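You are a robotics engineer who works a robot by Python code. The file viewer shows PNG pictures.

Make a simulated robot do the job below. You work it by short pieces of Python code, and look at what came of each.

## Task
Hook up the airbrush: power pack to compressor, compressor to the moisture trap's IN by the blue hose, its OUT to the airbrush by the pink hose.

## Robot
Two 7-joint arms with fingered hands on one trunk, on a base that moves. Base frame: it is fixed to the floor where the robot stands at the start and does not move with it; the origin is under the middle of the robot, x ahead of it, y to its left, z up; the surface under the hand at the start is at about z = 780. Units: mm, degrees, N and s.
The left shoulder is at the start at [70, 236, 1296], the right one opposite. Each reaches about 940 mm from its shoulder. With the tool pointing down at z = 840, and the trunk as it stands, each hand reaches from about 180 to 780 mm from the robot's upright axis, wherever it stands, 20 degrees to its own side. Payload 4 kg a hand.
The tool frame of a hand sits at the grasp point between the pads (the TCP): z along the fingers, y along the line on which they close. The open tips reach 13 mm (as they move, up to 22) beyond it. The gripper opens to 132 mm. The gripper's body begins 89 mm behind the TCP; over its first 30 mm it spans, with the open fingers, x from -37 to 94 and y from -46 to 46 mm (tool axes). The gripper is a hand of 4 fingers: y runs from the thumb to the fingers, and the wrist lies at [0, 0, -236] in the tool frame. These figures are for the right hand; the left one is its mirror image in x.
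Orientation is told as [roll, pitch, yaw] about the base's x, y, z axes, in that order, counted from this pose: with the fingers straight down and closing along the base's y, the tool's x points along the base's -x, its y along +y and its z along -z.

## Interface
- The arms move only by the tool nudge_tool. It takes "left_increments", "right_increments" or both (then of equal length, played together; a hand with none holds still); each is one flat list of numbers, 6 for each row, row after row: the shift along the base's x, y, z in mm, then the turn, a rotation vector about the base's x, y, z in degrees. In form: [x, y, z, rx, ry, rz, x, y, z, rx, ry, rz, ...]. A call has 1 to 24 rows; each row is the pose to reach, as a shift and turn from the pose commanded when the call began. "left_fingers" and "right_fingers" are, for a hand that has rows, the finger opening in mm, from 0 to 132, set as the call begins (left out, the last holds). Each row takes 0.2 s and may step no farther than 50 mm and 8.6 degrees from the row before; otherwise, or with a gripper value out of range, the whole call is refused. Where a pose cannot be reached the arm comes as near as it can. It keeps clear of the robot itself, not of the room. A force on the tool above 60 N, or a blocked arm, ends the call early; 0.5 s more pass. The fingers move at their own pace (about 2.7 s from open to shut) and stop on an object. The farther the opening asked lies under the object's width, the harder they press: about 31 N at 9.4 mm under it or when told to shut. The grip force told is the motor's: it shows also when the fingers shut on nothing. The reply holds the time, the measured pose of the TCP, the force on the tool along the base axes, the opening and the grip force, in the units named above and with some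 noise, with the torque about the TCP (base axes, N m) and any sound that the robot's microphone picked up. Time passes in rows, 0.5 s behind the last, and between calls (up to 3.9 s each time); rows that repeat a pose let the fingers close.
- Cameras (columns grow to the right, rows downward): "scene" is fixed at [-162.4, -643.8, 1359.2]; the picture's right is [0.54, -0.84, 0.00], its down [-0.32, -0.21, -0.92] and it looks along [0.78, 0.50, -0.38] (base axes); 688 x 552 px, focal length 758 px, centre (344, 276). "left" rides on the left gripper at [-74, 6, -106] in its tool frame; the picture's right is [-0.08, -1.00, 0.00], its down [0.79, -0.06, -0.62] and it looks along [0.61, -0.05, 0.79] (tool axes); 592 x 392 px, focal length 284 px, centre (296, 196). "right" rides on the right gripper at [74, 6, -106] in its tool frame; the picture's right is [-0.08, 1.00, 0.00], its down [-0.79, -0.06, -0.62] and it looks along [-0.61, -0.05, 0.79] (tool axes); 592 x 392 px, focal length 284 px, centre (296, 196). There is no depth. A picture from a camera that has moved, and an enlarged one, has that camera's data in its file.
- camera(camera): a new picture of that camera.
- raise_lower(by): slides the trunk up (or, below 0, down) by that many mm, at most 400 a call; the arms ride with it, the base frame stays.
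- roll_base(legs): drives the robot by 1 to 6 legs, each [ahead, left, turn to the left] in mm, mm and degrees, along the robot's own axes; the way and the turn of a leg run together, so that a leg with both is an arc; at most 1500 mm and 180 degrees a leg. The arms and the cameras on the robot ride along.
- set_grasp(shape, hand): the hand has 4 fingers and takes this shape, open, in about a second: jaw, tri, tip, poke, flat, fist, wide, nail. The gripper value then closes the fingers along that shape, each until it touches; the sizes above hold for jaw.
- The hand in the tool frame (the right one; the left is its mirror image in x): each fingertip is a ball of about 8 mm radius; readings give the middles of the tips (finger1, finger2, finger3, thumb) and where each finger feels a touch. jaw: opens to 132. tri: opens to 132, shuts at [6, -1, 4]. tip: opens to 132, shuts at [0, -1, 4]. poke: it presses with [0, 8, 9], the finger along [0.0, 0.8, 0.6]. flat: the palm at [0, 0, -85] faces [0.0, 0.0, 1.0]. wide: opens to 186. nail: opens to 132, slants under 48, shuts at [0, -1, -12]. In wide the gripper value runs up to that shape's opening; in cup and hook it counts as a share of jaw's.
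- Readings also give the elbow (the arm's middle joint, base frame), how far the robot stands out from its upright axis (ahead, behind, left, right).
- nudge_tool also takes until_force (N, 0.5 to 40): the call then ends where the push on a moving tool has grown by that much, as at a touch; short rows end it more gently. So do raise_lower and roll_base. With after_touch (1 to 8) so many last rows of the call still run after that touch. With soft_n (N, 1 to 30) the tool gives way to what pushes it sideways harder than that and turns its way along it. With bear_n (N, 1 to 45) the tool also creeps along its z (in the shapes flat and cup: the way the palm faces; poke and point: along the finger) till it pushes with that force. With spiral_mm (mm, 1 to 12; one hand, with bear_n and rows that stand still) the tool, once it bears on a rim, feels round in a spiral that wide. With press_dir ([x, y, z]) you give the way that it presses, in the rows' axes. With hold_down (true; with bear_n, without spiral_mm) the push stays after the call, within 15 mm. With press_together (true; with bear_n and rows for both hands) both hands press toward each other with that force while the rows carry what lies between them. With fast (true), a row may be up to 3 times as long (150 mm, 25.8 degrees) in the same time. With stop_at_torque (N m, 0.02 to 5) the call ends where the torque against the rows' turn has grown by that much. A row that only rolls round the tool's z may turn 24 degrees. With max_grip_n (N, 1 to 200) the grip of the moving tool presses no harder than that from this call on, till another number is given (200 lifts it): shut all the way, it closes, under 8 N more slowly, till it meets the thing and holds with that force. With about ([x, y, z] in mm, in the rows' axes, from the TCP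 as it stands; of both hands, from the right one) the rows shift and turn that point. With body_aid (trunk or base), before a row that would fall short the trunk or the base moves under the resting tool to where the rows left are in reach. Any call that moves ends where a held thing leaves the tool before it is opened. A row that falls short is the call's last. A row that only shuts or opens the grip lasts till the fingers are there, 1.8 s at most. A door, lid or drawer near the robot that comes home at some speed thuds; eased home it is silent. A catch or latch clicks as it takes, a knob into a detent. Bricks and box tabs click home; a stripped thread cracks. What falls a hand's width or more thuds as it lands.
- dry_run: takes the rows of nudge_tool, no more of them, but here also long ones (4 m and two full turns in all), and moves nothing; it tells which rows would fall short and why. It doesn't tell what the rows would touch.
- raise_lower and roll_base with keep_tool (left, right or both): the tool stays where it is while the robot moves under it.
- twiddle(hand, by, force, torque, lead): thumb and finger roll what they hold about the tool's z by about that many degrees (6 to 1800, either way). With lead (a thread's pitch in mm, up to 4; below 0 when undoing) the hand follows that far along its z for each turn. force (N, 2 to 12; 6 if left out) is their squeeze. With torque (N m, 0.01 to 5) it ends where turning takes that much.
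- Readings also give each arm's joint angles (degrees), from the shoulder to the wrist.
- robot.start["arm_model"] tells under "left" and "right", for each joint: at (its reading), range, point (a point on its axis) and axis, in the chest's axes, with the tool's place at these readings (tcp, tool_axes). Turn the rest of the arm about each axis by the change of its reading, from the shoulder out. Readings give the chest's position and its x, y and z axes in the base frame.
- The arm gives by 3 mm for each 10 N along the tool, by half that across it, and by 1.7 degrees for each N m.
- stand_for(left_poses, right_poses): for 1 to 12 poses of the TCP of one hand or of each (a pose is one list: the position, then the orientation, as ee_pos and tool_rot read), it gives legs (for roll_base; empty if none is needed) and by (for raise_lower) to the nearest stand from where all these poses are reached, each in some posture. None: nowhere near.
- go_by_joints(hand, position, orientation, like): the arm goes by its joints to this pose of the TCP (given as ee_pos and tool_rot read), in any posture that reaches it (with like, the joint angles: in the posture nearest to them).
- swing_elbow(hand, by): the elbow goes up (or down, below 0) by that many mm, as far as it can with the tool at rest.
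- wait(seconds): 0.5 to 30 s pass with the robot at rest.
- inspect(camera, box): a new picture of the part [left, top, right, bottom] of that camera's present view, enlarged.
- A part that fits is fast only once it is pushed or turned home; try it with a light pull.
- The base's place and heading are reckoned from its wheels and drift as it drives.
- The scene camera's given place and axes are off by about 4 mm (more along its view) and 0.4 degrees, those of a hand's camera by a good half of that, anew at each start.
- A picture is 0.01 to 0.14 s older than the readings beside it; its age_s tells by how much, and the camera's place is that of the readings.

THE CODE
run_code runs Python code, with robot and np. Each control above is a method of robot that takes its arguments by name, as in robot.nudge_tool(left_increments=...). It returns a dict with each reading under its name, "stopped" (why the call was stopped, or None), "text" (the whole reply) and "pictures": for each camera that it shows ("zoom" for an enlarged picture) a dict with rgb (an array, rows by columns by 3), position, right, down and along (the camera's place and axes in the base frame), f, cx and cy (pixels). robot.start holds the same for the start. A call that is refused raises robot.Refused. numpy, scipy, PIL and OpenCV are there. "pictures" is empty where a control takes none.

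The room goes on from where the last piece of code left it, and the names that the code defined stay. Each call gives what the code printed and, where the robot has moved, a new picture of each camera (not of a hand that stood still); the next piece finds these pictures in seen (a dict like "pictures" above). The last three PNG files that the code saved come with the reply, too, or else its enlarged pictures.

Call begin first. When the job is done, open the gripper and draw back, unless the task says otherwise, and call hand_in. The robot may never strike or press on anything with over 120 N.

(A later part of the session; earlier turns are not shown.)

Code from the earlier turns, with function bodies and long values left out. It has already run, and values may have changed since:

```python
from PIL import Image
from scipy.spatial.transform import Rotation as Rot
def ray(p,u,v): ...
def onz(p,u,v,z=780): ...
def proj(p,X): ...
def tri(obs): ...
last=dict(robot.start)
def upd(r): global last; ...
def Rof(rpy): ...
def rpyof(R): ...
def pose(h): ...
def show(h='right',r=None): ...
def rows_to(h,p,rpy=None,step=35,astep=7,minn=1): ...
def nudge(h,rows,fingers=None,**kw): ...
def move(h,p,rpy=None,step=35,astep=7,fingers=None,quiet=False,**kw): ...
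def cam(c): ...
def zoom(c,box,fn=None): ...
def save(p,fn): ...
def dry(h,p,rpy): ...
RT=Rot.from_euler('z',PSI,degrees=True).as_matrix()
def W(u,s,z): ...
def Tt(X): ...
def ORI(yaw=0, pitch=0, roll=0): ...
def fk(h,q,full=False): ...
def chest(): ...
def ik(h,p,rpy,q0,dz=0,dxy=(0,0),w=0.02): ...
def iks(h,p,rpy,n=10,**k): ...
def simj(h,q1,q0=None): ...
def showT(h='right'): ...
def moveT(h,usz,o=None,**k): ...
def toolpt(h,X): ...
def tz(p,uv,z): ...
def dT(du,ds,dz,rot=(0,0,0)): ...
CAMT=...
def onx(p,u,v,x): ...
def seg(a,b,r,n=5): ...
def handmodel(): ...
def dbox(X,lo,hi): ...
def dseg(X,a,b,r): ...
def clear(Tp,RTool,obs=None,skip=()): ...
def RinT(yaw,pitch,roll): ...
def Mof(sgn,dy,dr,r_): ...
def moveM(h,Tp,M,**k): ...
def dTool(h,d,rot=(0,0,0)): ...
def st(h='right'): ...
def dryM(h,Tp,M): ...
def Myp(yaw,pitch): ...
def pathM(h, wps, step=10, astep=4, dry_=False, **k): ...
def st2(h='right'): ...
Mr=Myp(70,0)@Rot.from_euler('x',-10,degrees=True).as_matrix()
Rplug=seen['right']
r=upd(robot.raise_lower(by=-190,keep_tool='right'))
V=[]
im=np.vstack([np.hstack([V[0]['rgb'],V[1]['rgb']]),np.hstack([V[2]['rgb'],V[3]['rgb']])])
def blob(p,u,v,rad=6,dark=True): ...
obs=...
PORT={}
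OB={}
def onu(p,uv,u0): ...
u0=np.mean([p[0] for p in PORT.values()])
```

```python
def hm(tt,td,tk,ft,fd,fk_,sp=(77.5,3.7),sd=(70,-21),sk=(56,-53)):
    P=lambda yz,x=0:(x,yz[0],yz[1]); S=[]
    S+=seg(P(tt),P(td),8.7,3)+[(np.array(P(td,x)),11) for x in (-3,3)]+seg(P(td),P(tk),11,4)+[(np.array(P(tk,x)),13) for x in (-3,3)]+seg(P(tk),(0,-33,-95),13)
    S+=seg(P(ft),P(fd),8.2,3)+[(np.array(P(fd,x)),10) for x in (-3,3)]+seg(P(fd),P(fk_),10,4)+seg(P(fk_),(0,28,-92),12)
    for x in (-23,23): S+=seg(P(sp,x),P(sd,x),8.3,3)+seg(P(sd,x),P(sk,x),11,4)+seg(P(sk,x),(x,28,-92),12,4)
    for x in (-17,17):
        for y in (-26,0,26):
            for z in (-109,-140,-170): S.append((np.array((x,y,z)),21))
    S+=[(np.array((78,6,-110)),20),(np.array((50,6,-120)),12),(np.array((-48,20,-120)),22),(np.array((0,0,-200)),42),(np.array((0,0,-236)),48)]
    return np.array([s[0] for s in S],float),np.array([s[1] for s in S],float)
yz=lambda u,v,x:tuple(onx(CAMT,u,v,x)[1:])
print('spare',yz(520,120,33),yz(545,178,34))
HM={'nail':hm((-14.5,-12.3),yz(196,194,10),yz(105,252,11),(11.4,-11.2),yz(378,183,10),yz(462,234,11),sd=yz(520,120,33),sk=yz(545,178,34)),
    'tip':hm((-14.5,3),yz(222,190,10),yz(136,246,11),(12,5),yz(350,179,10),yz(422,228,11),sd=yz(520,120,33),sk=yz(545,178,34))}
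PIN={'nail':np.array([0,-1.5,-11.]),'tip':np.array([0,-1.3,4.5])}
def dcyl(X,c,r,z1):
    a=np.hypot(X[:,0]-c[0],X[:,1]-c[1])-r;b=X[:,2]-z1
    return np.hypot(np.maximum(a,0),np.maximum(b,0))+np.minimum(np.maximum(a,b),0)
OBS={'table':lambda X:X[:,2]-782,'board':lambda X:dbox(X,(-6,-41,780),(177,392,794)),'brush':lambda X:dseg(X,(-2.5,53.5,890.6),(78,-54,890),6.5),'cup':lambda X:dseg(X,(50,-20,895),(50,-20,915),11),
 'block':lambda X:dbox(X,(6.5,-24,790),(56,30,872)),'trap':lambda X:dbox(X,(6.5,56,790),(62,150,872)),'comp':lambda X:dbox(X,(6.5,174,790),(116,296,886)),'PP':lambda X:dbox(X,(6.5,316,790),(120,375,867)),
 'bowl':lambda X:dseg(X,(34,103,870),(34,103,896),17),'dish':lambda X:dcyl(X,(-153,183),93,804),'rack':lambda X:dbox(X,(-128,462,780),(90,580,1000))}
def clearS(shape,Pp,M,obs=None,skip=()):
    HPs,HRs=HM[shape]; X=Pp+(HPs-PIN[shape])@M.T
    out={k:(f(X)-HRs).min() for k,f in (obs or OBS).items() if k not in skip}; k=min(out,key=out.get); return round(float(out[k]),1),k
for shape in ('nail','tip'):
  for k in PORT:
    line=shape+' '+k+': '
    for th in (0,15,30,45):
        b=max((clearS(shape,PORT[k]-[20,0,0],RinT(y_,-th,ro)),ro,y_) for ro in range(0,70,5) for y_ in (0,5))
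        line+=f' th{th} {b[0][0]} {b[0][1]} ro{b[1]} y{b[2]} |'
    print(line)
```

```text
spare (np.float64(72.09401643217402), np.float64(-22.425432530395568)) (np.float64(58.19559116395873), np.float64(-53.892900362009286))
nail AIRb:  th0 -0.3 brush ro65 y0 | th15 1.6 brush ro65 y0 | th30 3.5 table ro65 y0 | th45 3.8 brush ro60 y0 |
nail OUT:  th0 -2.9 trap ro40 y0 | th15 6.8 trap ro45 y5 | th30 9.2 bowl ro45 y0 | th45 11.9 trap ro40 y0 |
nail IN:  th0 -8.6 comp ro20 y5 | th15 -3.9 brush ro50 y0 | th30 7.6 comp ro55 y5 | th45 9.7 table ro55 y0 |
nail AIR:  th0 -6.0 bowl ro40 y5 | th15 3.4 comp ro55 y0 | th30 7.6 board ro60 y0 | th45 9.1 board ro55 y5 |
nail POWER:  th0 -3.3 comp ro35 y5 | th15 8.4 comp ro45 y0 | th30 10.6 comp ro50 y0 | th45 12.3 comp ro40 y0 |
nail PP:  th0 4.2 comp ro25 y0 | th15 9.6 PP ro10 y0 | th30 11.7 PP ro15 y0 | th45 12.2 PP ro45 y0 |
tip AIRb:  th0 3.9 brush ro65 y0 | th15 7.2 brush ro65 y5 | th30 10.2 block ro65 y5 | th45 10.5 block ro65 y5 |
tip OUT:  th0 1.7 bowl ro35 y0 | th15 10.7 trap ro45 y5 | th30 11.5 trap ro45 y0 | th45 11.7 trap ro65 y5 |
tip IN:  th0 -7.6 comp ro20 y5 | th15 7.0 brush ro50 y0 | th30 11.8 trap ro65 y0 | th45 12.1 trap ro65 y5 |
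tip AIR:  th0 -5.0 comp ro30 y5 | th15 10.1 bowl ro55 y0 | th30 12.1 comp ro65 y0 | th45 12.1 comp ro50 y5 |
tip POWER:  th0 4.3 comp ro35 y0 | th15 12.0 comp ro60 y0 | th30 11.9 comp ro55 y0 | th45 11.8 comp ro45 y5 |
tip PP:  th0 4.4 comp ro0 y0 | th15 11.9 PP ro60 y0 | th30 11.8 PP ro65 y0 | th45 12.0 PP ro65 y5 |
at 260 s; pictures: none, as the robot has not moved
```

```python
def plugpose(p,front,rear,z=788.5):
    a=tz(p,front,z);b=tz(p,rear,z);d=a-b; yaw=np.degrees(np.arctan2(d[1],d[0]))
    print('front',a,'rear',b,'len %.1f yaw %.1f'%(np.linalg.norm(d),yaw)); return a,b,yaw
a,b,yw=plugpose(Rplug,(266,113),(268,152))
upd(robot.set_grasp(shape='tip',hand='right'))
moveT('right',(-200,30,900),(-20,-25,5),fingers=26)
def pinchTo(h,shape,Pp,M,**k): return moveM(h,np.array(Pp)-M@PIN[shape],M,**k)
Mg=RinT(yw,-25,5); dryM('right',(a+b)/2+[0,0,60],Mg);dryM('right',(a+b)/2+[0,0,5],Mg)
```

```text
front [-257.5  -14.9  788.5] rear [-246.6    8.4  788.5] len 25.8 yaw -115.2
right t 263.0 T [-199.7   27.2  901.4] rot [5.5, -25.1, -34.9] F(T) [-0.5  0.3 -0.3] w 54.2 g 0.1 stop None
right [ 336.  -348.5  848.5] [   5.5  -24.9 -129.8] -> right hand would fall short: row 7, 8 (row 7: joint 5, 7 at its end (1 is at the shoulder); short by 6.0 mm and 6.0 degrees; another posture of the arm reaches the last pose; with body_aid the robot looks for a place from which the rows are in reach)
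right [ 336.  -348.5  793.5] [   5.5  -24.9 -129.8] -> right hand would fall short: row 7, 8 (row 7: joint 5, 7 at its end (1 is at the shoulder); short by 4.0 mm and 3.0 degrees; another posture of the arm reaches the last pose; with body_aid the robot looks for a place from which the rows are in reach)
at 263 s; pictures: scene, right
```

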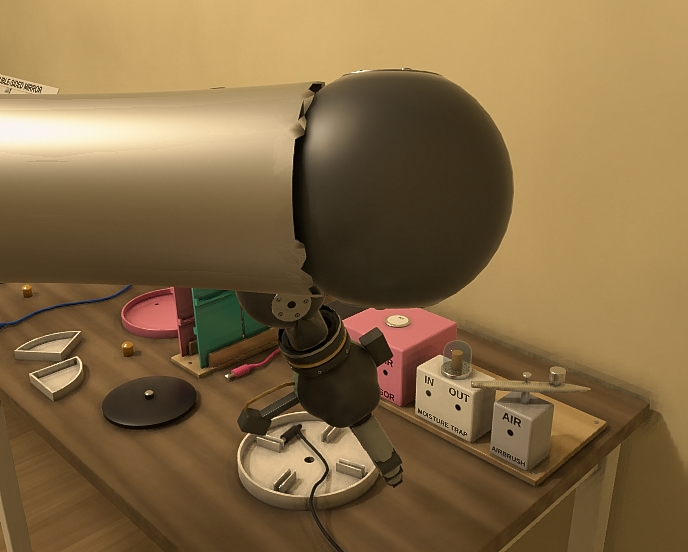

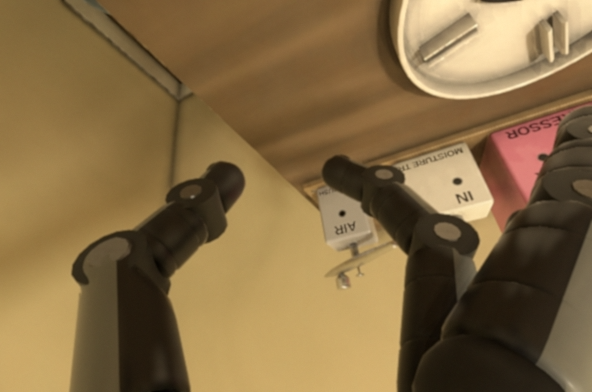

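```python
Pp=b+(a-b)/np.linalg.norm(a-b)*5
qn=np.array(last['right_joint angles']);print(qn)
for dz in (-150,0,100,190):
    for th in (25,):
        M_=RinT(yw,-th,5)
        q,e,mg,el=ik('right',W(*Pp),rpyof(RT@M_),np.array([90,30,-120,100,-70,0,150.]),dz=dz); print(dz,th,q,'%.1f %.0f'%(e,mg),Tt(el))
```

```text
[ 101.8   63.9 -116.9  128.6  -65.4  -30.4   81.7]
-150 25 [ 115.2   37.1 -130.8  107.3  -84.    12.4  172. ] 29.4 0 [-350.9  -88.1 1205.4]
0 25 [  85.    39.  -115.5   95.5  -84.   -10.5  172. ] 20.3 0 [-337.2  -93.9 1211.4]
100 25 [  67.3   33.5 -107.    81.7  -82.5  -24.8  172. ] 0.1 0 [-344.   -64.4 1223.1]
190 25 [ 51.4  28.2 -93.5  61.8 -75.1 -35.9 155.2] 0.0 9 [-373.2  -34.2 1238. ]
at 263 s; pictures: none, as the robot has not moved
```

```python
r=upd(robot.raise_lower(by=185,keep_tool='right')); print(r['stopped'],r['chest position'])
dryM('right',Pp+[0,0,5],Mg)
pinchTo('right','tip',Pp+[0,0,60],Mg); pinchTo('right','tip',Pp+[0,0,22],Mg,step=10); print(last['right_joint angles'],last['right_fingertips'])
Z=zoom('right',[230,120,365,210],'a.png')
```

```text
None [-22.1, 75.1, 1433.8]
right [ 340.9 -342.2  793.5] [   5.5  -24.9 -129.8] -> every row is in reach
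right t 270.1 T [-246.6    5.3  851.2] err [ 0.4  0.1 -1.5] F(T) [-0.5 -0.2  0.5] w 25.1 g 0.0 stop None
right t 271.3 T [-247.7    5.1  816.7] err [-0.6 -0.2  2. ] F(T) [0.2 0.2 0.2] w 25.1 g 0.1 stop None
[62.3, 29.5, -108.8, 72.1, -75.1, -26.0, 166.6] [[22.1, 102.3, -11.2], [-0.4, 21.3, 5.4], [-23.0, 102.2, -11.7], [-0.2, -23.4, 4.5]]
at 271 s; pictures: scene, right, left, a.png
```

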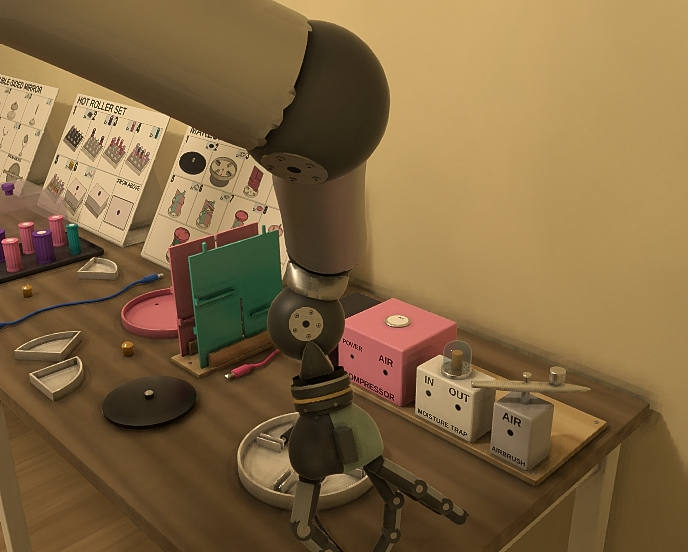

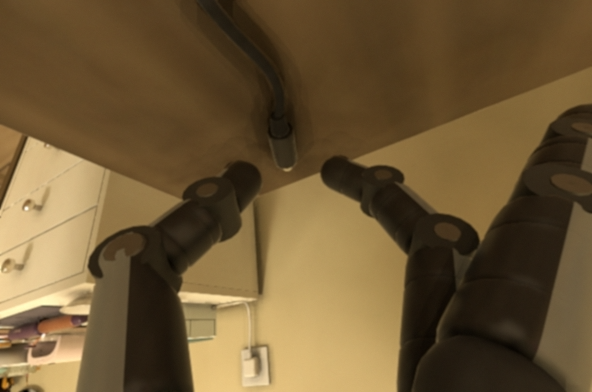

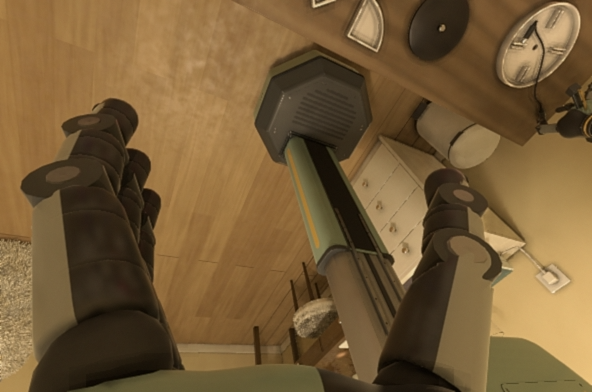

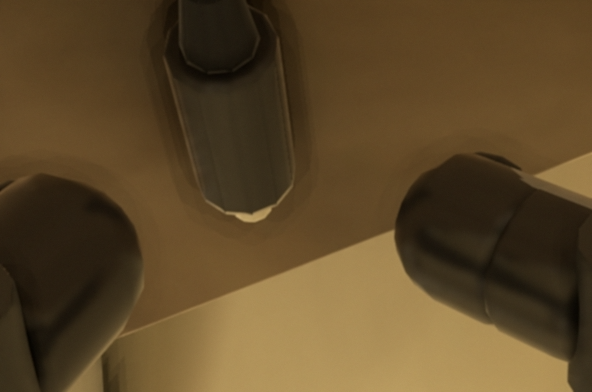

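```python
a,b,yw=plugpose(Z,(245,170),(219,42))
Pp=b+(a-b)/np.linalg.norm(a-b)*6; Mg=RinT(yw,-25,4)
def settle(h,shape,Pp,M,n=2,tol=0.8,**k):
    for i in range(n):
        p,R=pose(h); e=np.array(Pp)-M@PIN[shape]-Tt(p)
        if i>0 and np.linalg.norm(e)<tol: break
        rows=rows_to(h,W(*(np.array(Pp)-M@PIN[shape])),rpyof(RT@M),k.get('step',8),4); r=nudge(h,rows+[rows[-1]],k.get('fingers'))
    p,R=pose(h); print('pinch at',Tt(p+R@PIN[shape]))
settle('right','tip',Pp+[0,0,9],Mg,fingers=20)
r=nudge('right',[dT(0,0,-1.5*(i+1)) for i in range(8)],until_force=3); st(); p,R=pose('right');print('pinch at',Tt(p+R@PIN['tip']))
r=nudge('right',[dT(0,0,-0.8)]*6,fingers=0,max_grip_n=5); st2()
r=nudge('right',[dT(0,0,4*(i+1)) for i in range(3)]); st2()
for i in range(3):
    if last.get('right_touch'): upd(robot.wait(seconds=1.5)); st()
zoom('right',[230,130,365,220],'a.png')
```

```text
front [-260.9  -14.   788.5] rear [-250.3    9.4  788.5] len 25.7 yaw -114.2
pinch at [-252.6    4.8  797.2]
t 274.9 T [-249.8    5.6  797.3] w 19.0 g 0.0 tips [0.0, 18.2, 4.8] [0.0, -18.6, 4.2] touch [None, None, None, [5.1, -22.5, 15.2]] F [-0.7 -0.1  1.8] stopped in row 6 (right hand): the force on the tool changed by as much as was asked; the commanded pose now lies on the row's line, as far along as the tool got
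pinch at [-251.5    4.3  793.1]
t 276.6 T [-252.1    5.5  796.3] w 6.1 g 5.0 tips [0.2, 11.3, 5.3] [-0.3, -13.4, 3.9] touch [None, [1.4, 5.6, 6.8], None, [3.1, -7.5, 9.3]] F [-1.3  0.9  3.3] None
    spare [23.4, 90.6, -3.4] [-23.7, 91.7, -2.2]
t 277.7 T [-251.5    5.3  807.2] w 4.2 g 3.2 tips [-0.5, 10.8, 6.1] [-0.3, -13.4, 3.9] touch [None, [0.2, 5.1, 6.8], None, [0.9, -6.5, 7.4]] F [-0.7  0.1  0. ] None
    spare [23.4, 91.4, -4.3] [-22.7, 91.2, -3.3]
t 279.2 T [-251.8    5.7  807. ] w 4.2 g 2.9 tips [-0.5, 10.8, 6.1] [-0.3, -13.4, 3.9] touch [None, [1.0, 5.8, 7.2], None, [0.5, -5.5, 7.1]] F [ 0.  -0.1 -0.3] None
t 280.7 T [-251.8    5.6  807. ] w 4.2 g 3.1 tips [-0.5, 10.8, 6.1] [-0.3, -13.4, 3.9] touch [None, [0.8, 5.2, 6.8], None, [1.3, -6.4, 7.0]] F [-0.2 -0.3 -0.4] None
t 282.2 T [-251.8    5.6  807. ] w 4.2 g 3.8 tips [-0.5, 10.8, 6.1] [-0.3, -13.4, 3.9] touch [None, [0.8, 5.3, 6.6], None, [0.7, -5.7, 7.2]] F [0.1 0.1 0. ] None
at 282 s; pictures: scene, right, a.png
```

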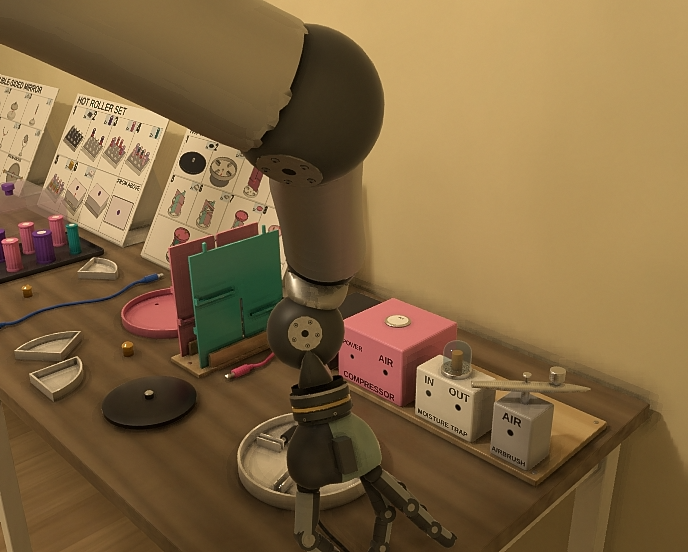

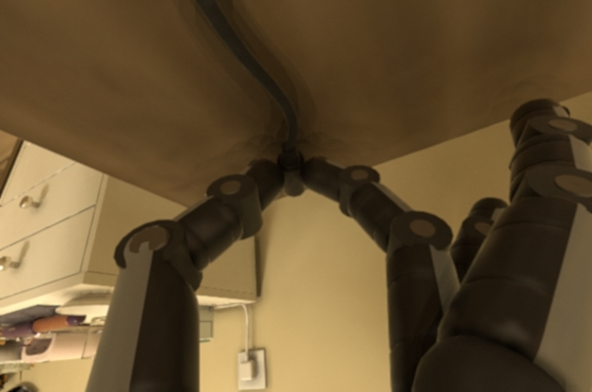

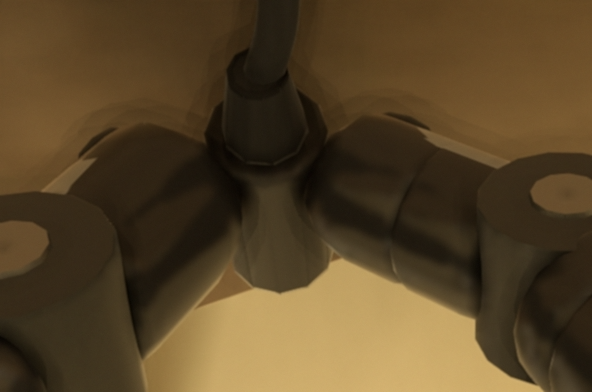

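```python
r=nudge('right',[dT(0,0,-2*(i+1)) for i in range(7)],until_force=2); st()
r=nudge('right',[[0]*6]*3,fingers=14,max_grip_n=200); st()
p,R=pose('right'); Pc=Tt(p+R@PIN['tip']); Mg=RinT(yw,-25,0)
settle('right','tip',Pc+[0,0,0],Mg,n=1)
r=nudge('right',[[0]*6]*6,bear_n=6,press_dir=[0,0,-1]); st(); p,R=pose('right');print('pinch at',Tt(p+R@PIN['tip']))
r=nudge('right',[[0]*6]*8,fingers=0,max_grip_n=5,bear_n=6,press_dir=[0,0,-1]); st2(); p,R=pose('right');print('pinch at',Tt(p+R@PIN['tip']))
r=nudge('right',[dT(0,0,4*(i+1)) for i in range(3)]); st2()
for i in range(2):
    if last.get('right_touch'): upd(robot.wait(seconds=1.5)); st()
zoom('right',[230,130,365,220],'a.png')
```

```text
t 284.1 T [-251.6    7.   798.3] w 4.1 g 3.4 tips [-0.5, 10.8, 6.1] [-0.3, -13.4, 3.9] touch [None, [0.4, 5.9, 7.2], None, [1.4, -6.0, 7.2]] F [-0.   0.1  1.1] stopped in row 7 (right hand): the force on the tool changed by as much as was asked; the commanded pose now lies on the row's line, as far along as the tool got
t 286.6 T [-251.     5.2  797.1] w 14.0 g 0.1 tips [0.4, 15.2, 5.6] [0.2, -17.1, 4.3] touch [None, None, None, [5.8, -20.5, 15.0]] F [0.1 0.1 0.1] None
pinch at [-254.5    2.9  792.5]
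t 288.8 T [-251.5    4.8  794.9] w 15.2 g 0.0 tips [0.4, 15.2, 5.6] [-0.5, -15.6, 2.9] touch [None, None, None, [5.8, -18.1, 13.5]] F [-0.5 -0.5  4.5] None
pinch at [-253.5    3.6  790.8]
t 290.6 T [-252.1    5.   794.7] w 9.7 g 5.1 tips [0.1, 10.6, 4.2] [0.0, -15.1, 3.1] touch [[26.0, 90.2, 2.7], [0.6, 3.8, 5.7], None, [3.9, -14.4, 11.2]] F [-1.9 -0.1  6.1] None
    spare [23.0, 89.9, -2.8] [-23.5, 83.1, 1.1]
pinch at [-254.1    3.8  790.6]
t 291.7 T [-250.2    4.8  806.1] w 8.2 g 2.8 tips [-0.7, 10.9, 4.8] [0.1, -13.7, 3.6] touch [None, [1.2, 5.1, 6.7], None, [1.3, -6.6, 6.5]] F [ 0.2  0.  -0.2] None
    spare [22.8, 89.5, -2.4] [-22.8, 88.7, -2.1]
t 293.2 T [-250.5    4.6  805.8] w 8.1 g 2.9 tips [-0.7, 10.9, 4.8] [0.1, -13.7, 3.6] touch [None, [0.7, 4.6, 6.8], None, [0.9, -6.3, 5.9]] F [-0.   0.3  0.2] None
t 294.7 T [-250.5    4.6  805.8] w 8.1 g 3.0 tips [-0.7, 10.9, 4.8] [0.1, -13.7, 3.6] touch [None, [0.6, 4.9, 7.1], None, [0.6, -7.7, 6.3]] F [-0.2  0.2 -0.3] None
at 295 s; pictures: scene, right, a.png
```

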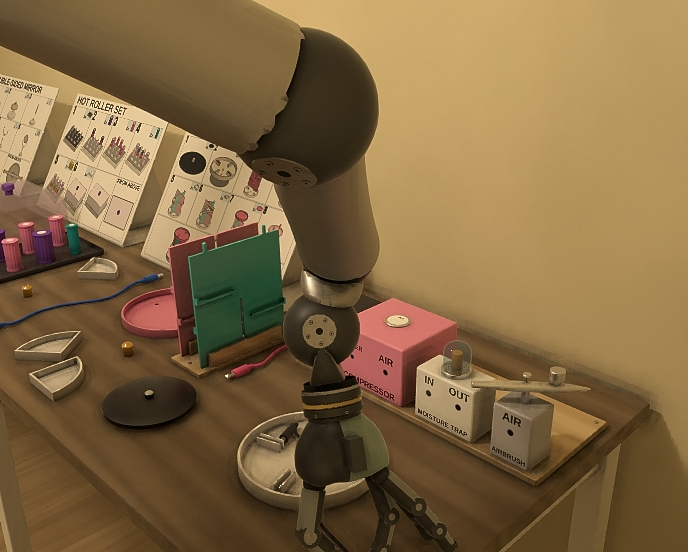

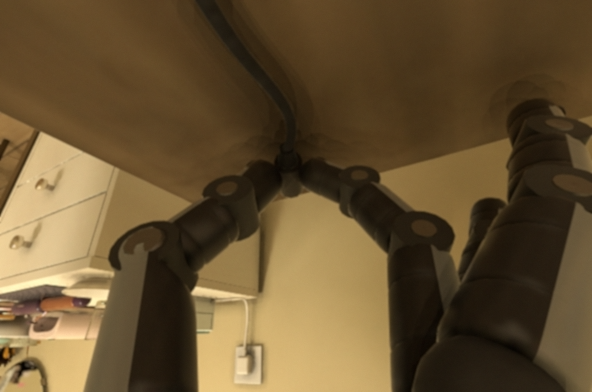

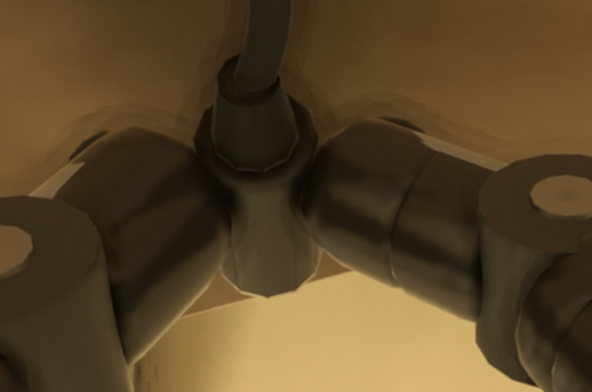

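```python
r=nudge('right',[dT(0,0,-2*(i+1)) for i in range(7)],until_force=2); st()
r=nudge('right',[[0]*6]*3,fingers=20,max_grip_n=200)
r=nudge('right',[dT(0,0,15*(i+1)) for i in range(3)])
upd(robot.set_grasp(shape='nail',hand='right'))
Mg=RinT(yw,-20,4)
r=nudge('right',[[0]*6]*2,fingers=22)
settle('right','nail',Pp+[0,0,32],Mg,n=1); print(last['right_fingertips'])
Z=zoom('right',[230,100,365,190],'a.png')
```

```text
t 296.6 T [-250.8    4.5  795.8] w 8.1 g 2.2 tips [-0.7, 10.9, 4.8] [0.1, -13.7, 3.6] touch [None, [1.3, 4.8, 6.4], None, [1.2, -6.7, 5.7]] F [-0.2  0.3  0.2] stopped in row 7 (right hand): the force on the tool changed by as much as was asked; the commanded pose now lies on the row's line, as far along as the tool got
pinch at [-250.6    5.1  819.4]
[[23.3, 102.9, -12.0], [0.2, 18.8, -10.9], [-22.7, 102.0, -11.6], [0.1, -21.0, -12.7]]
at 305 s; pictures: scene, right, a.png
```

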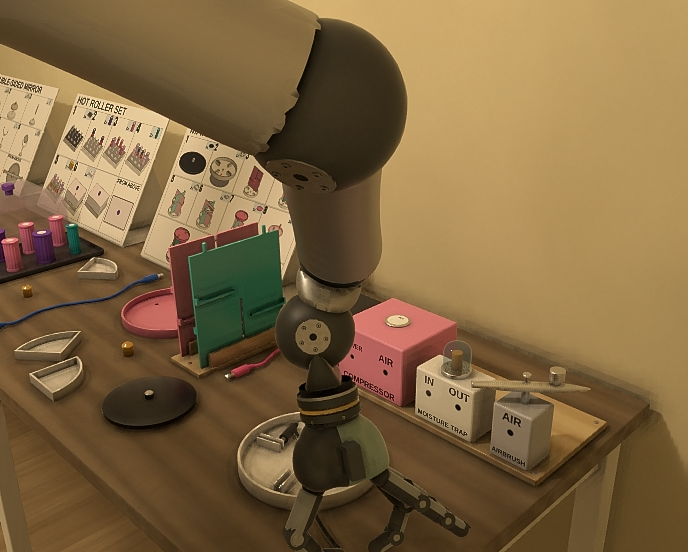

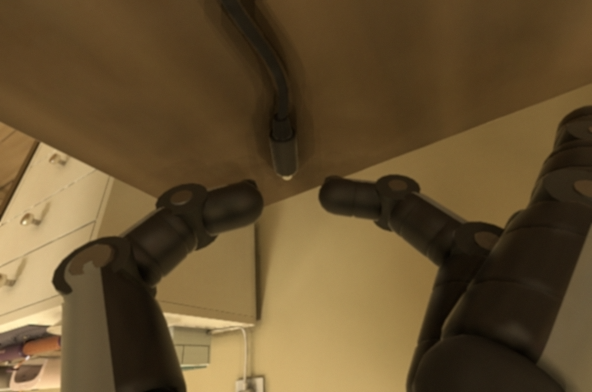

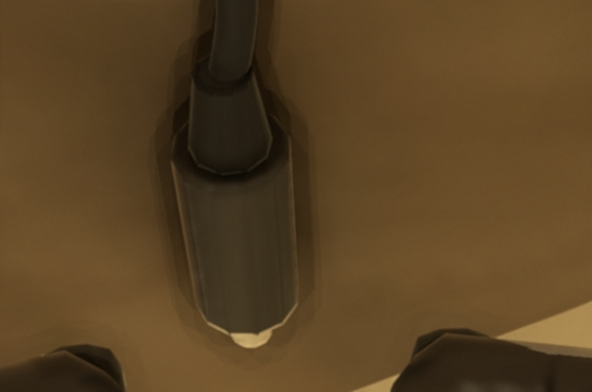

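```python
a,b,yw=plugpose(Z,(248,292),(231,146))
Pp=b+(a-b)/np.linalg.norm(a-b)*6; Mg=RinT(yw,-20,4)
def pin_at(h,shape):
    p,R=pose(h); return Tt(p+R@PIN[shape])
settle('right','nail',Pp+[0,0,9],Mg,fingers=19)
r=nudge('right',[dT(0,0,-1.5*(i+1)) for i in range(8)],until_force=2); st(); print(pin_at('right','nail'))
r=nudge('right',[[0]*6]*5,bear_n=4,press_dir=[0,0,-1]); st(); print(pin_at('right','nail'))
r=nudge('right',[[0]*6]*8,fingers=0,max_grip_n=5,bear_n=4,press_dir=[0,0,-1]); st2(); print(pin_at('right','nail'))
r=nudge('right',[dT(0,0,5*(i+1)) for i in range(4)]); st2()
for i in range(2):
    if last.get('right_touch'): upd(robot.wait(seconds=1.5)); st()
zoom('right',[230,140,365,230],'a.png')
```

```text
front [-262.2  -13.2  788.5] rear [-250.9    9.7  788.5] len 25.5 yaw -116.2
pinch at [-254.1    4.6  798. ]
t 308.3 T [-252.2    0.6  779.9] w 19.1 g 0.1 tips [0.0, 18.0, -10.7] [-0.3, -18.5, -12.7] touch [None, None, None, [7.2, -21.1, -3.1]] F [ 0.1 -0.4  0.8] stopped in row 7 (right hand): the force on the tool changed by as much as was asked; the commanded pose now lies on the row's line, as far along as the tool got
[-252.6    4.9  790.1]
t 309.4 T [-252.4    1.   779.5] w 19.2 g 0.1 tips [0.0, 18.0, -10.7] [-0.3, -18.5, -12.7] touch [None, None, None, [6.5, -20.0, -5.0]] F [-0.6 -0.1  3. ] None
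[-252.7    5.3  789.7]
t 311.9 T [-251.5    1.9  780.5] w 8.9 g 5.7 tips [-0.3, 11.1, -10.5] [0.1, -15.0, -13.0] touch [[25.0, 96.1, -1.1], [-0.7, 5.1, -10.3], None, [1.9, -9.5, -9.3]] F [0.1 0.1 4.1] None
    spare [22.6, 95.8, -7.4] [-22.5, 82.9, 2.8]
[-252.     6.2  790.7]
t 313.0 T [-251.8    1.2  799.6] w 8.8 g 2.8 tips [0.0, 12.1, -10.8] [0.1, -15.0, -13.0] touch [None, [-0.3, 5.9, -9.8], None, [0.8, -7.5, -10.1]] F [ 0.6 -0.2  0.4] None
    spare [22.4, 91.4, -4.4] [-23.0, 89.4, -1.9]
t 314.5 T [-251.9    1.3  799.3] w 8.8 g 2.7 tips [0.0, 12.1, -10.8] [0.1, -15.0, -13.0] touch [None, [0.1, 6.2, -10.0], None, [1.5, -7.6, -10.6]] F [-0.2  0.1 -0.1] None
t 316.0 T [-251.9    1.3  799.3] w 8.8 g 3.4 tips [0.0, 12.1, -10.8] [0.1, -15.0, -13.0] touch [None, [-0.2, 6.7, -10.6], None, [0.9, -8.3, -10.8]] F [ 0.2 -0.2 -0.2] None
at 316 s; pictures: scene, right, a.png
```

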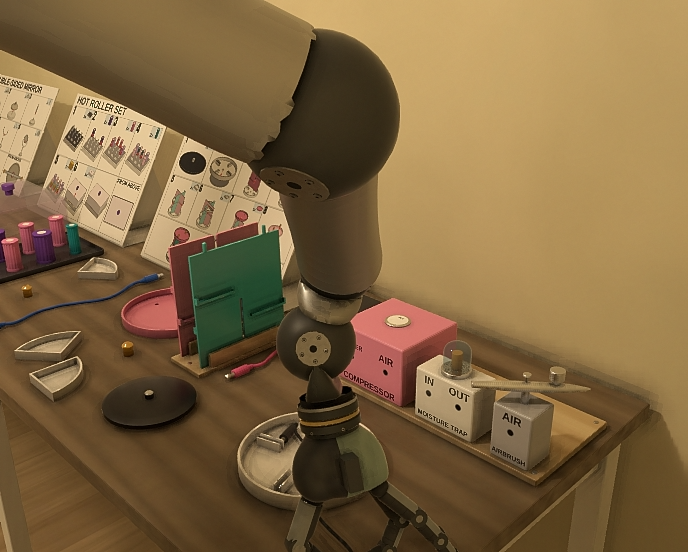

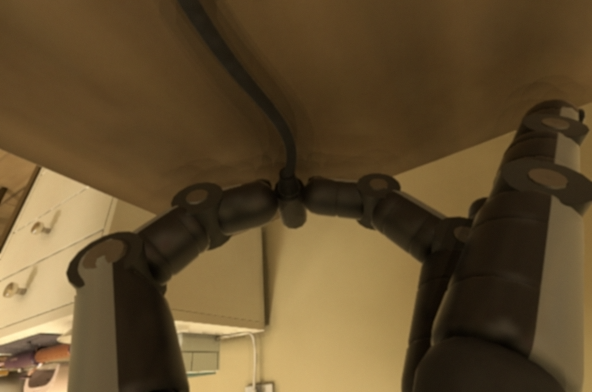

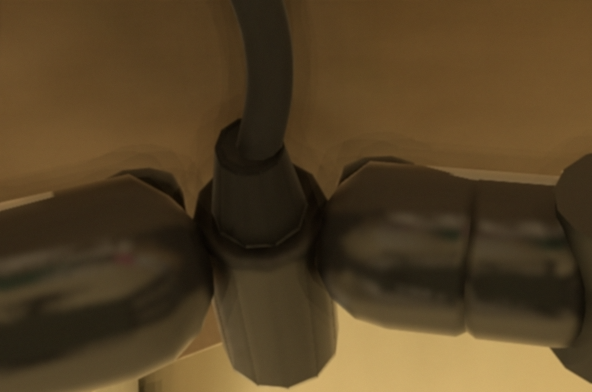

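```python
r=nudge('right',[dT(0,0,4)]*4,fingers=0,max_grip_n=10); st2()
for i in range(4):
    if last.get('right_touch'): upd(robot.wait(seconds=2)); st()
print(last['right_fingertips'])
Zh=zoom('right',[230,140,365,230],'a.png')
```

```text
t 316.8 T [-253.2   -0.6  802.7] w 7.5 g 4.6 tips [0.0, 11.4, -9.8] [0.1, -15.0, -13.0] touch [None, [0.1, 5.5, -9.1], None, [0.9, -8.5, -9.1]] F [-0.2 -0.1  0.1] None
    spare [23.3, 93.2, -4.1] [-22.9, 85.3, -0.2]
t 318.8 T [-253.3   -0.6  802.6] w 7.5 g 4.0 tips [0.0, 11.4, -9.8] [0.1, -15.0, -13.0] touch [None, [0.4, 4.7, -9.6], None, [1.3, -7.5, -8.7]] F [-0.1 -0.  -0.1] None
t 320.8 T [-253.3   -0.6  802.6] w 7.5 g 5.0 tips [0.0, 11.4, -9.8] [0.1, -15.0, -13.0] touch [None, [-0.2, 4.6, -9.6], None, [1.0, -8.8, -8.4]] F [ 0.1 -0.1 -0.3] None
t 322.8 T [-253.3   -0.6  802.6] w 7.5 g 4.7 tips [0.0, 11.4, -9.8] [0.1, -15.0, -13.0] touch [None, [0.4, 5.6, -9.7], None, [0.8, -7.4, -8.5]] F [ 0.2  0.1 -0.2] None
t 324.8 T [-253.3   -0.6  802.6] w 7.5 g 4.8 tips [0.0, 11.4, -9.8] [0.1, -15.0, -13.0] touch [None, [-0.3, 5.4, -9.1], None, [1.3, -8.1, -8.9]] F [ 0.2  0.1 -0.1] None
[[23.3, 93.2, -4.1], [0.0, 11.4, -9.8], [-23.2, 84.9, -0.4], [0.1, -15.0, -13.0]]
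at 325 s; pictures: scene, right, a.png
```

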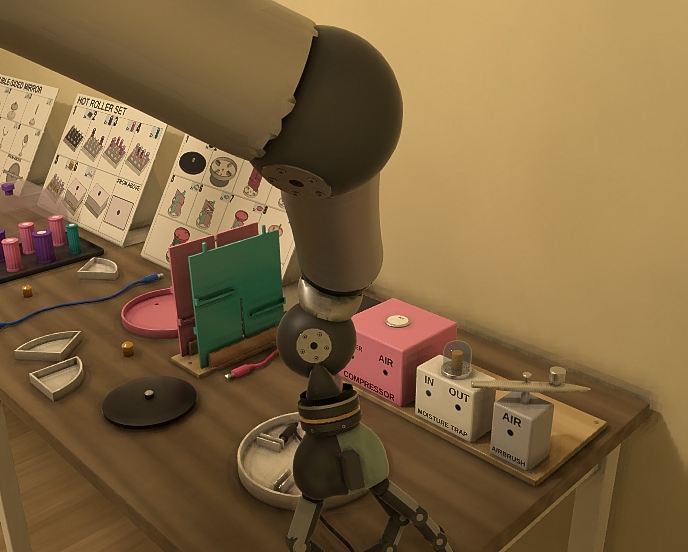

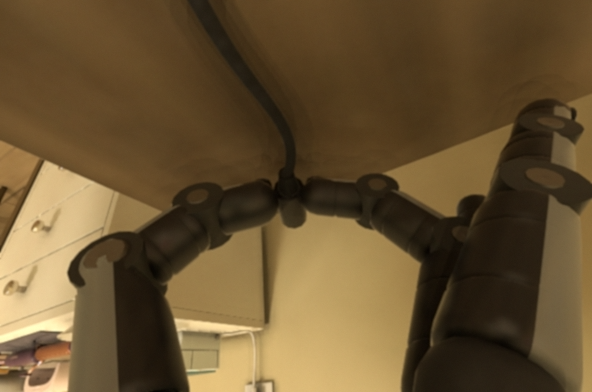

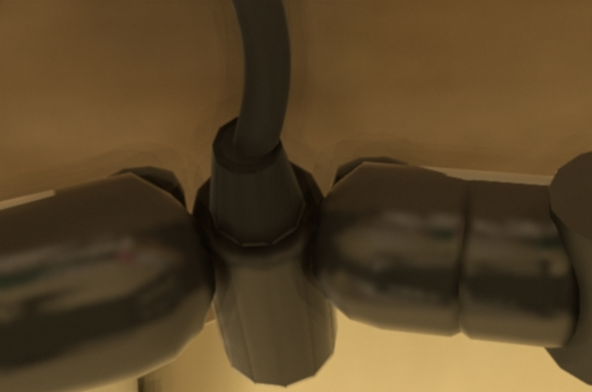

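```python
for nm,P_,yaw in [('front',(-285,255,790),180),('front',(-285,255,790),-150),('front',(-285,255,790),150),('right',(-135,20,790),-110)]:
    for dz,dx in ((20,0),(20,120),(-150,120)):
        print(nm,yaw,dz,dx); o=iks('right',W(*P_),ORI(yaw,-20,4),n=8,dz=dz,dxy=(dx*.977,-dx*.21))
```

```text
front 180 20 0
   [  59.6    1.  -117.4   46.5  -65.3    8.3 -128.2] mg 19 elbow [ 286.  -206.8 1269.5]
   [ 11.8  -7.1 -17.   62.7  -2.2 -96.3 112. ] mg 16 elbow [ 103.6 -137.3 1127.6]
   [  51.     2.5  -91.9   39.1  -75.6  -12.6 -142.4] mg 8 elbow [ 262.9 -207.3 1237.9]
front 180 20 120
   [  52.1   14.  -107.8   75.5  -67.6  -13.  -116. ] mg 16 elbow [ 361.3 -301.3 1239.1]
   [ -5.6  -0.6 -30.3  83.8  23.6 -99.2  97.8] mg 16 elbow [ 110.  -172.5 1109.4]
front 180 -150 120
   [  82.1   16.5 -120.4  109.1  -64.5    2.7  -88.4] mg 19 elbow [ 425.3 -333.  1225.5]
front -150 20 0
   [  60.3   -5.4 -123.9   45.5  -67.7    4.4 -150.1] mg 16 elbow [ 290.7 -169.8 1272.7]
front -150 20 120
   [  56.2    4.9 -118.    73.8  -69.7  -13.5 -134. ] mg 14 elbow [ 387.4 -252.7 1252. ]
front -150 -150 120
   [  85.8    5.2 -125.6  107.9  -66.7    3.2 -108.3] mg 17 elbow [ 449.6 -269.9 1244.4]
front 150 20 0
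   [  57.1   11.5 -107.6   54.9  -61.     5.1 -104.3] mg 23 elbow [ 266.4 -265.4 1261.9]
   [  48.9   12.1  -87.4   50.1  -70.5   -9.2 -115.4] mg 14 elbow [ 242.9 -262.9 1231.7]
   [  9.4 -11.   -9.7  65.3  23.8 -94.3 109.9] mg 12 elbow [  94.2 -115.6 1127.3]
front 150 20 120
   [  49.8   23.1 -104.1   81.7  -59.2  -12.1  -94. ] mg 25 elbow [ 333.  -349.9 1238.3]
   [ -9.   -6.4 -20.1  85.5  38.9 -96.4 102.2] mg 17 elbow [  98.2 -139.6 1113.2]
front 150 -150 120
   [  76.2   28.6 -113.6  113.2  -62.1   -2.7  -67.5] mg 22 elbow [ 383.2 -393.8 1200.1]
right -110 20 0
   [ 58.2 -15.6 107.8  36.5  43.9  20.3 -96.3] mg 7 elbow [ 288.4 -163.6 1269.1]
right -110 20 120
   [  73.6  -23.   146.7   78.    10.     8.4 -130.3] mg 0 elbow [ 436.3 -138.5 1340.4]
right -110 -150 120
at 325 s; pictures: none, as the robot has not moved
```

```python
wps=[((-250,5,850),RinT(-100,-35,4)),((-235,50,930),RinT(-70,-55,4)),((-200,120,1020),RinT(-30,-70,0)),((-150,200,1100),RinT(10,-82,0)),((-140,215,1165),RinT(25,-85,0))]
pathM('right',wps,dry_=True)
wps2=[((-270,255,1150),RinT(25,-85,0))]
pathM('right',wps+wps2,dry_=True)
```

```text
49 right hand would fall short: row 6, 7, 8, 9, 10, 11, 12, 13, 14, 15, 16, 17, 18, 19, 20, 21, 22, 23, 24 (row 6: joint 5, 7 at its end (1 is at the shoulder); short by 17.0 mm and 6.0 degrees; another posture of the arm reaches the last pose; with body_aid the robot looks for a place from which the rows are in reach)
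63 right hand would fall short: row 5, 6, 7, 8, 9, 10, 11, 12, 13, 14, 15, 16, 17, 18, 19, 20, 21, 22, 23, 24 (row 5: joint 5, 7 at its end (1 is at the shoulder); short by 15.0 mm and 5.0 degrees; another posture of the arm reaches the last pose; with body_aid the robot looks for a place from which the rows are in reach)
at 325 s; pictures: scene
```

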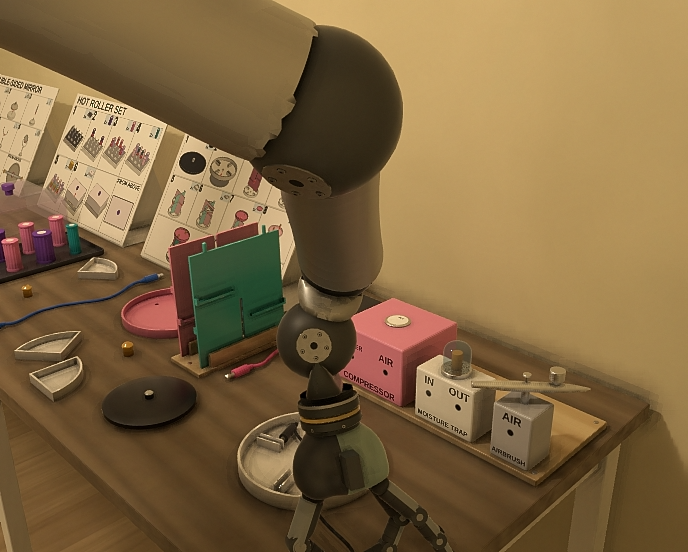

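```python
wps=[((-240,15,850),RinT(-85,-24,4)),((-215,55,915),RinT(-35,-35,4)),((-185,120,1000),RinT(5,-60,0)),((-150,190,1090),RinT(20,-80,0)),((-135,215,1165),RinT(25,-85,0))]
pathM('right',wps,dry_=True)
pathM('right',wps+wps2,dry_=True)
for P_,o in [((-270,255,1150),(25,-85,0)),((-270,255,1150),(45,-85,0)),((-270,255,1150),(45,-85,20))]:
    print(o); iks('right',W(*P_),ORI(*o),n=8)
```

```text
55 right hand would fall short: row 13 (row 13: joint 3 at its end (1 is at the shoulder); short by 13.0 mm and 5.0 degrees; another posture of the arm reaches the last pose; with body_aid the robot looks for a place from which the rows are in reach)
70 every row is in reach
(25, -85, 0)
   [  6.8  52.6 -80.9 138.   57.4 -15.1 -79.5] mg 6 elbow [ -25.9 -425.9 1204.7]
   [ -8.5  49.3 -62.4 138.3  45.8 -13.9 -80.9] mg 6 elbow [ -77.2 -403.1 1191.2]
   [-30.   34.6 -33.6 138.8  21.1 -12.3 -84.4] mg 5 elbow [-165.2 -320.8 1168.6]
   [-39.6  15.4 -15.7 138.9  -3.  -11.9 -88.1] mg 5 elbow [-209.8 -210.3 1158.6]
(45, -85, 0)
   [-30.4  10.3   9.1 134.5 -47.5  -5.4 -69.5] mg 10 elbow [-161.1 -203.4 1127.8]
   [ 29.8  69.1 -93.6 134.8  37.8  -4.3 -54. ] mg 9 elbow [   3.1 -489.4 1304.5]
   [-20.4  56.  -30.5 135.3   7.7  -2.5 -59.5] mg 9 elbow [-108.5 -430.8 1234. ]
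   [166.1 119.2 139.9 135.2  14.6  -2.7 -58.2] mg 4 elbow [ -86.7 -450.  1250.7]
(45, -85, 20)
   [-29.3  11.7   9.4 133.6 -48.5  -3.9 -48.4] mg 10 elbow [-156.6 -212.9 1126.9]
   [ 29.1  69.9 -91.6 134.1  35.4  -2.3 -32.6] mg 10 elbow [   0.1 -490.7 1307.6]
   [166.6 118.5 140.6 134.5  13.   -0.9 -36.8] mg 3 elbow [ -84.5 -453.  1254.3]
at 325 s; pictures: scene
```

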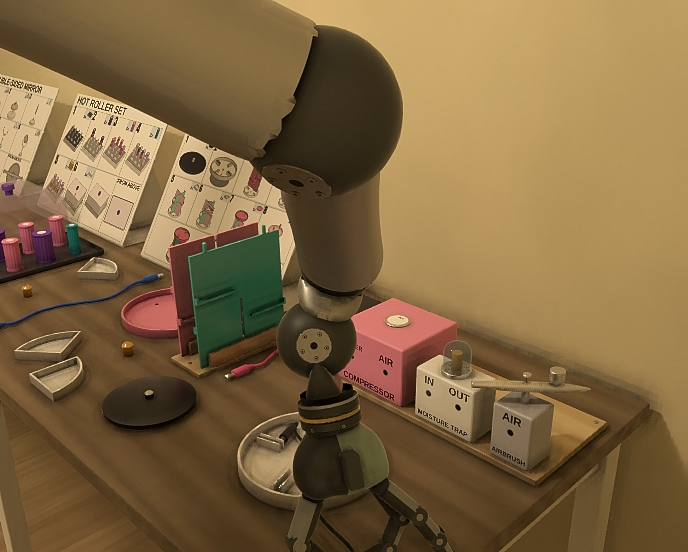

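```python
pathM('right',wps[:3]); st(); print(last['right_joint angles'])
if last.get('right_touch'):
    pathM('right',wps[3:]); upd(robot.wait(seconds=1)); st(); print(last['right_joint angles'])
zoom('right',[230,140,365,230],'a.png')
```

```text
end err [ 0.9  1.  -0.2] []
t 334.5 T [-184.1  121.   999.8] w 6.2 g 4.1 tips [0.1, 10.0, -9.8] [0.5, -14.4, -13.2] touch [None, [-1.0, 5.0, -8.7], None, [-0.9, -6.6, -7.6]] F [ 1.  -0.8  0. ] None
[19.2, 57.3, -79.9, 121.0, 47.0, -44.3, -48.2]
end err [-1.8  1.7 -0.2] []
t 340.2 T [-136.8  217.2 1165. ] w 6.2 g 5.0 tips [0.1, 10.0, -9.8] [0.5, -14.4, -13.2] touch [None, [-0.2, 5.0, -8.8], None, [-1.8, -6.9, -6.9]] F [ 0.2 -0.1 -0.2] None
[29.5, 58.4, -78.9, 126.4, 41.4, -24.1, -51.0]
at 340 s; pictures: scene, right, a.png
```

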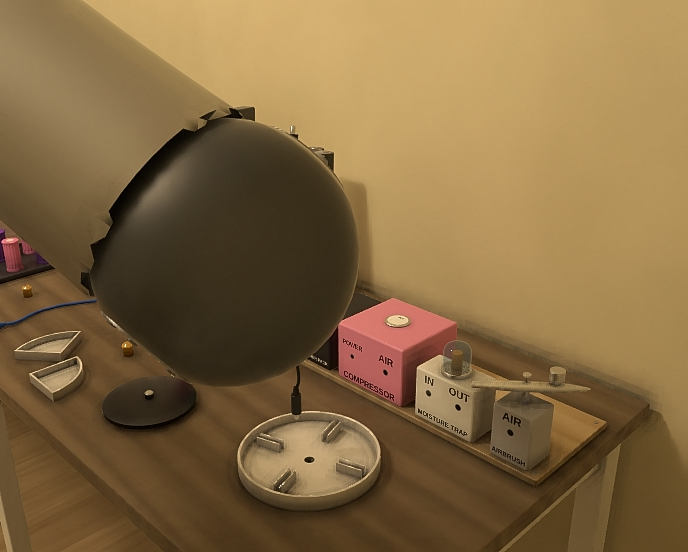

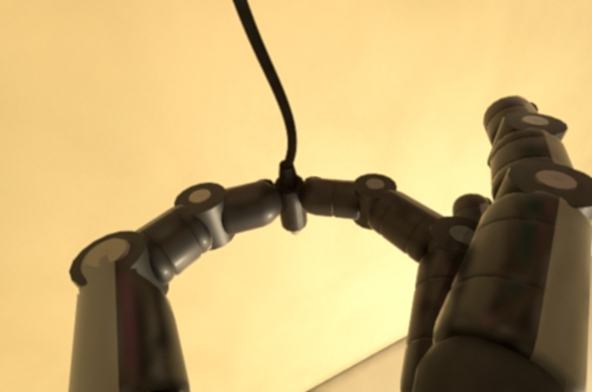

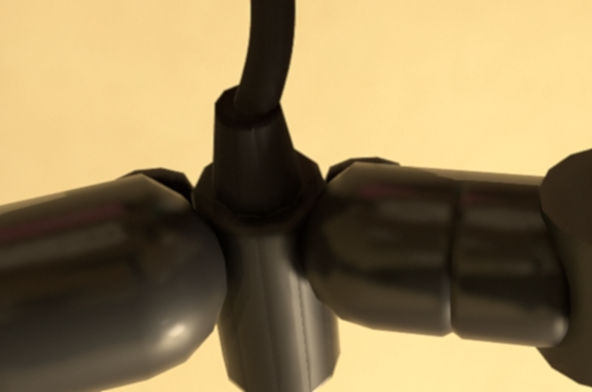

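```python
tp=Tt(pose('right')[0])
for z in (830,840,850): print(z,tz(seen['scene'],(296,417),z))
off=tz(seen['scene'],(296,417),838)-tp; print(off)
A=np.array([-308,255,815])-off; print(A)
wps=[(A+[60,-15,20],RinT(25,-85,0)),(A,RinT(25,-85,0))]
wps3=[(A+[6,2,-32],RinT(25,-85,0)),((-245,285,1085),RinT(22,-80,0)),((-185,305,1020),RinT(18,-70,0)),((-125,325,945),RinT(10,-50,5)),((-85,338,885),RinT(3,-32,10))]
pathM('right',wps+wps3,dry_=True)
pathM('right',wps); upd(robot.wait(seconds=1.5)); st(); print(last['right_joint angles'])
zoom('left',[420,0,592,130],'b.png');
```

```text
830 [-142.   224.6  830. ]
840 [-152.1  212.8  840. ]
850 [-162.2  201.1  850. ]
[ -13.3   -2.1 -327. ]
[-294.7  257.1 1142. ]
57 every row is in reach
end err [0.6 0.3 0.8] []
t 346.3 T [-293.6  257.4 1142.4] w 6.3 g 4.7 tips [0.4, 9.8, -11.4] [0.5, -14.4, -13.2] touch [None, [-0.9, 5.1, -6.4], None, [-1.1, -6.7, -8.3]] F [-0.1  0.1 -0.1] None
[8.1, 52.4, -88.9, 138.7, 63.5, -11.4, -82.7]
at 347 s; pictures: scene, right, b.png
```

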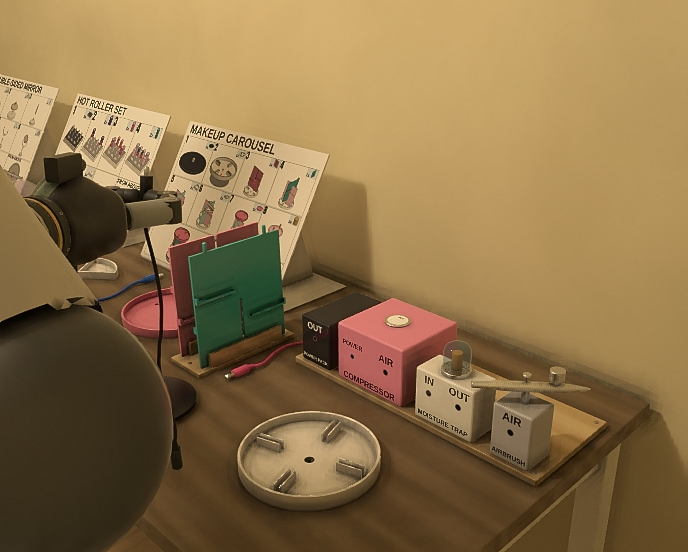

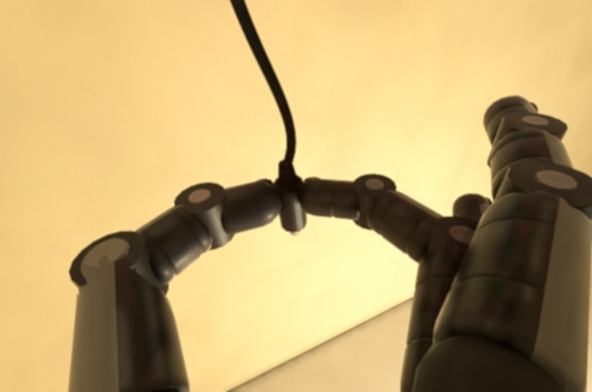

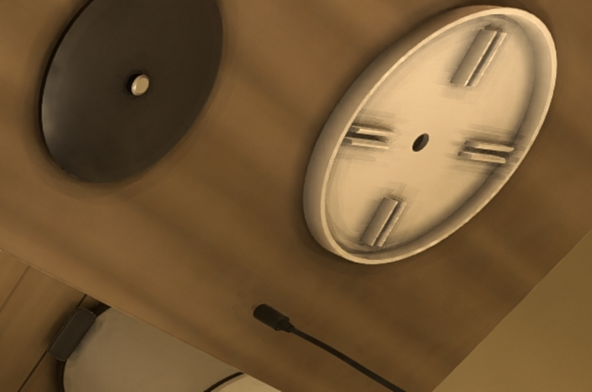

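```python
pathM('right',wps3); st(); print(last['right_joint angles'])
Zh=zoom('right',[230,140,365,230],'a.png')
```

```text
end err [ 1.   0.6 -0.1] []
t 355.9 T [-84.  338.6 884.9] w 6.3 g 4.2 tips [0.4, 9.8, -11.4] [0.5, -14.4, -13.2] touch [None, [-1.2, 5.1, -8.2], None, [-1.9, -6.9, -6.9]] F [ 0.3 -0.1 -0.2] None
[20.3, 9.7, -42.9, 80.9, -11.5, -58.4, -33.1]
at 356 s; pictures: scene, right, a.png
```

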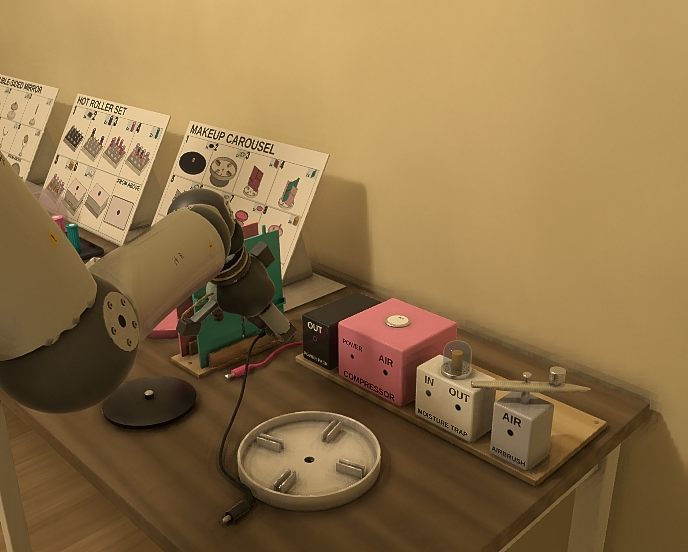

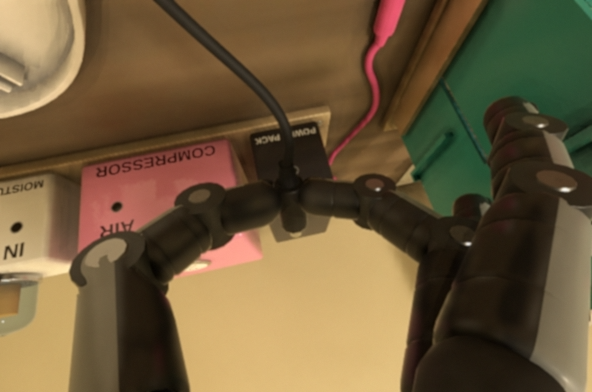

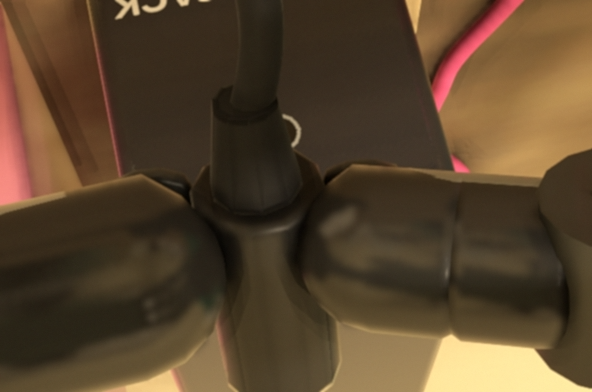

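```python
def bright(p,fn,g=0.55,sc=1):
    im=(255*(p['rgb']/255.)**g).astype(np.uint8); im=Image.fromarray(im)
    if sc!=1: im=im.resize((int(im.width*sc),int(im.height*sc)),Image.LANCZOS)
    im.save(fn)
Zh=zoom('right',[225,155,360,245]); bright(Zh,'a.png')
Zs=zoom('scene',[240,290,350,378]); bright(Zs,'b.png')
print(Tt(last['right_elbow']))
```

```text
[-480.5   64.3 1122.1]
at 356 s; pictures: a.png, b.png
```

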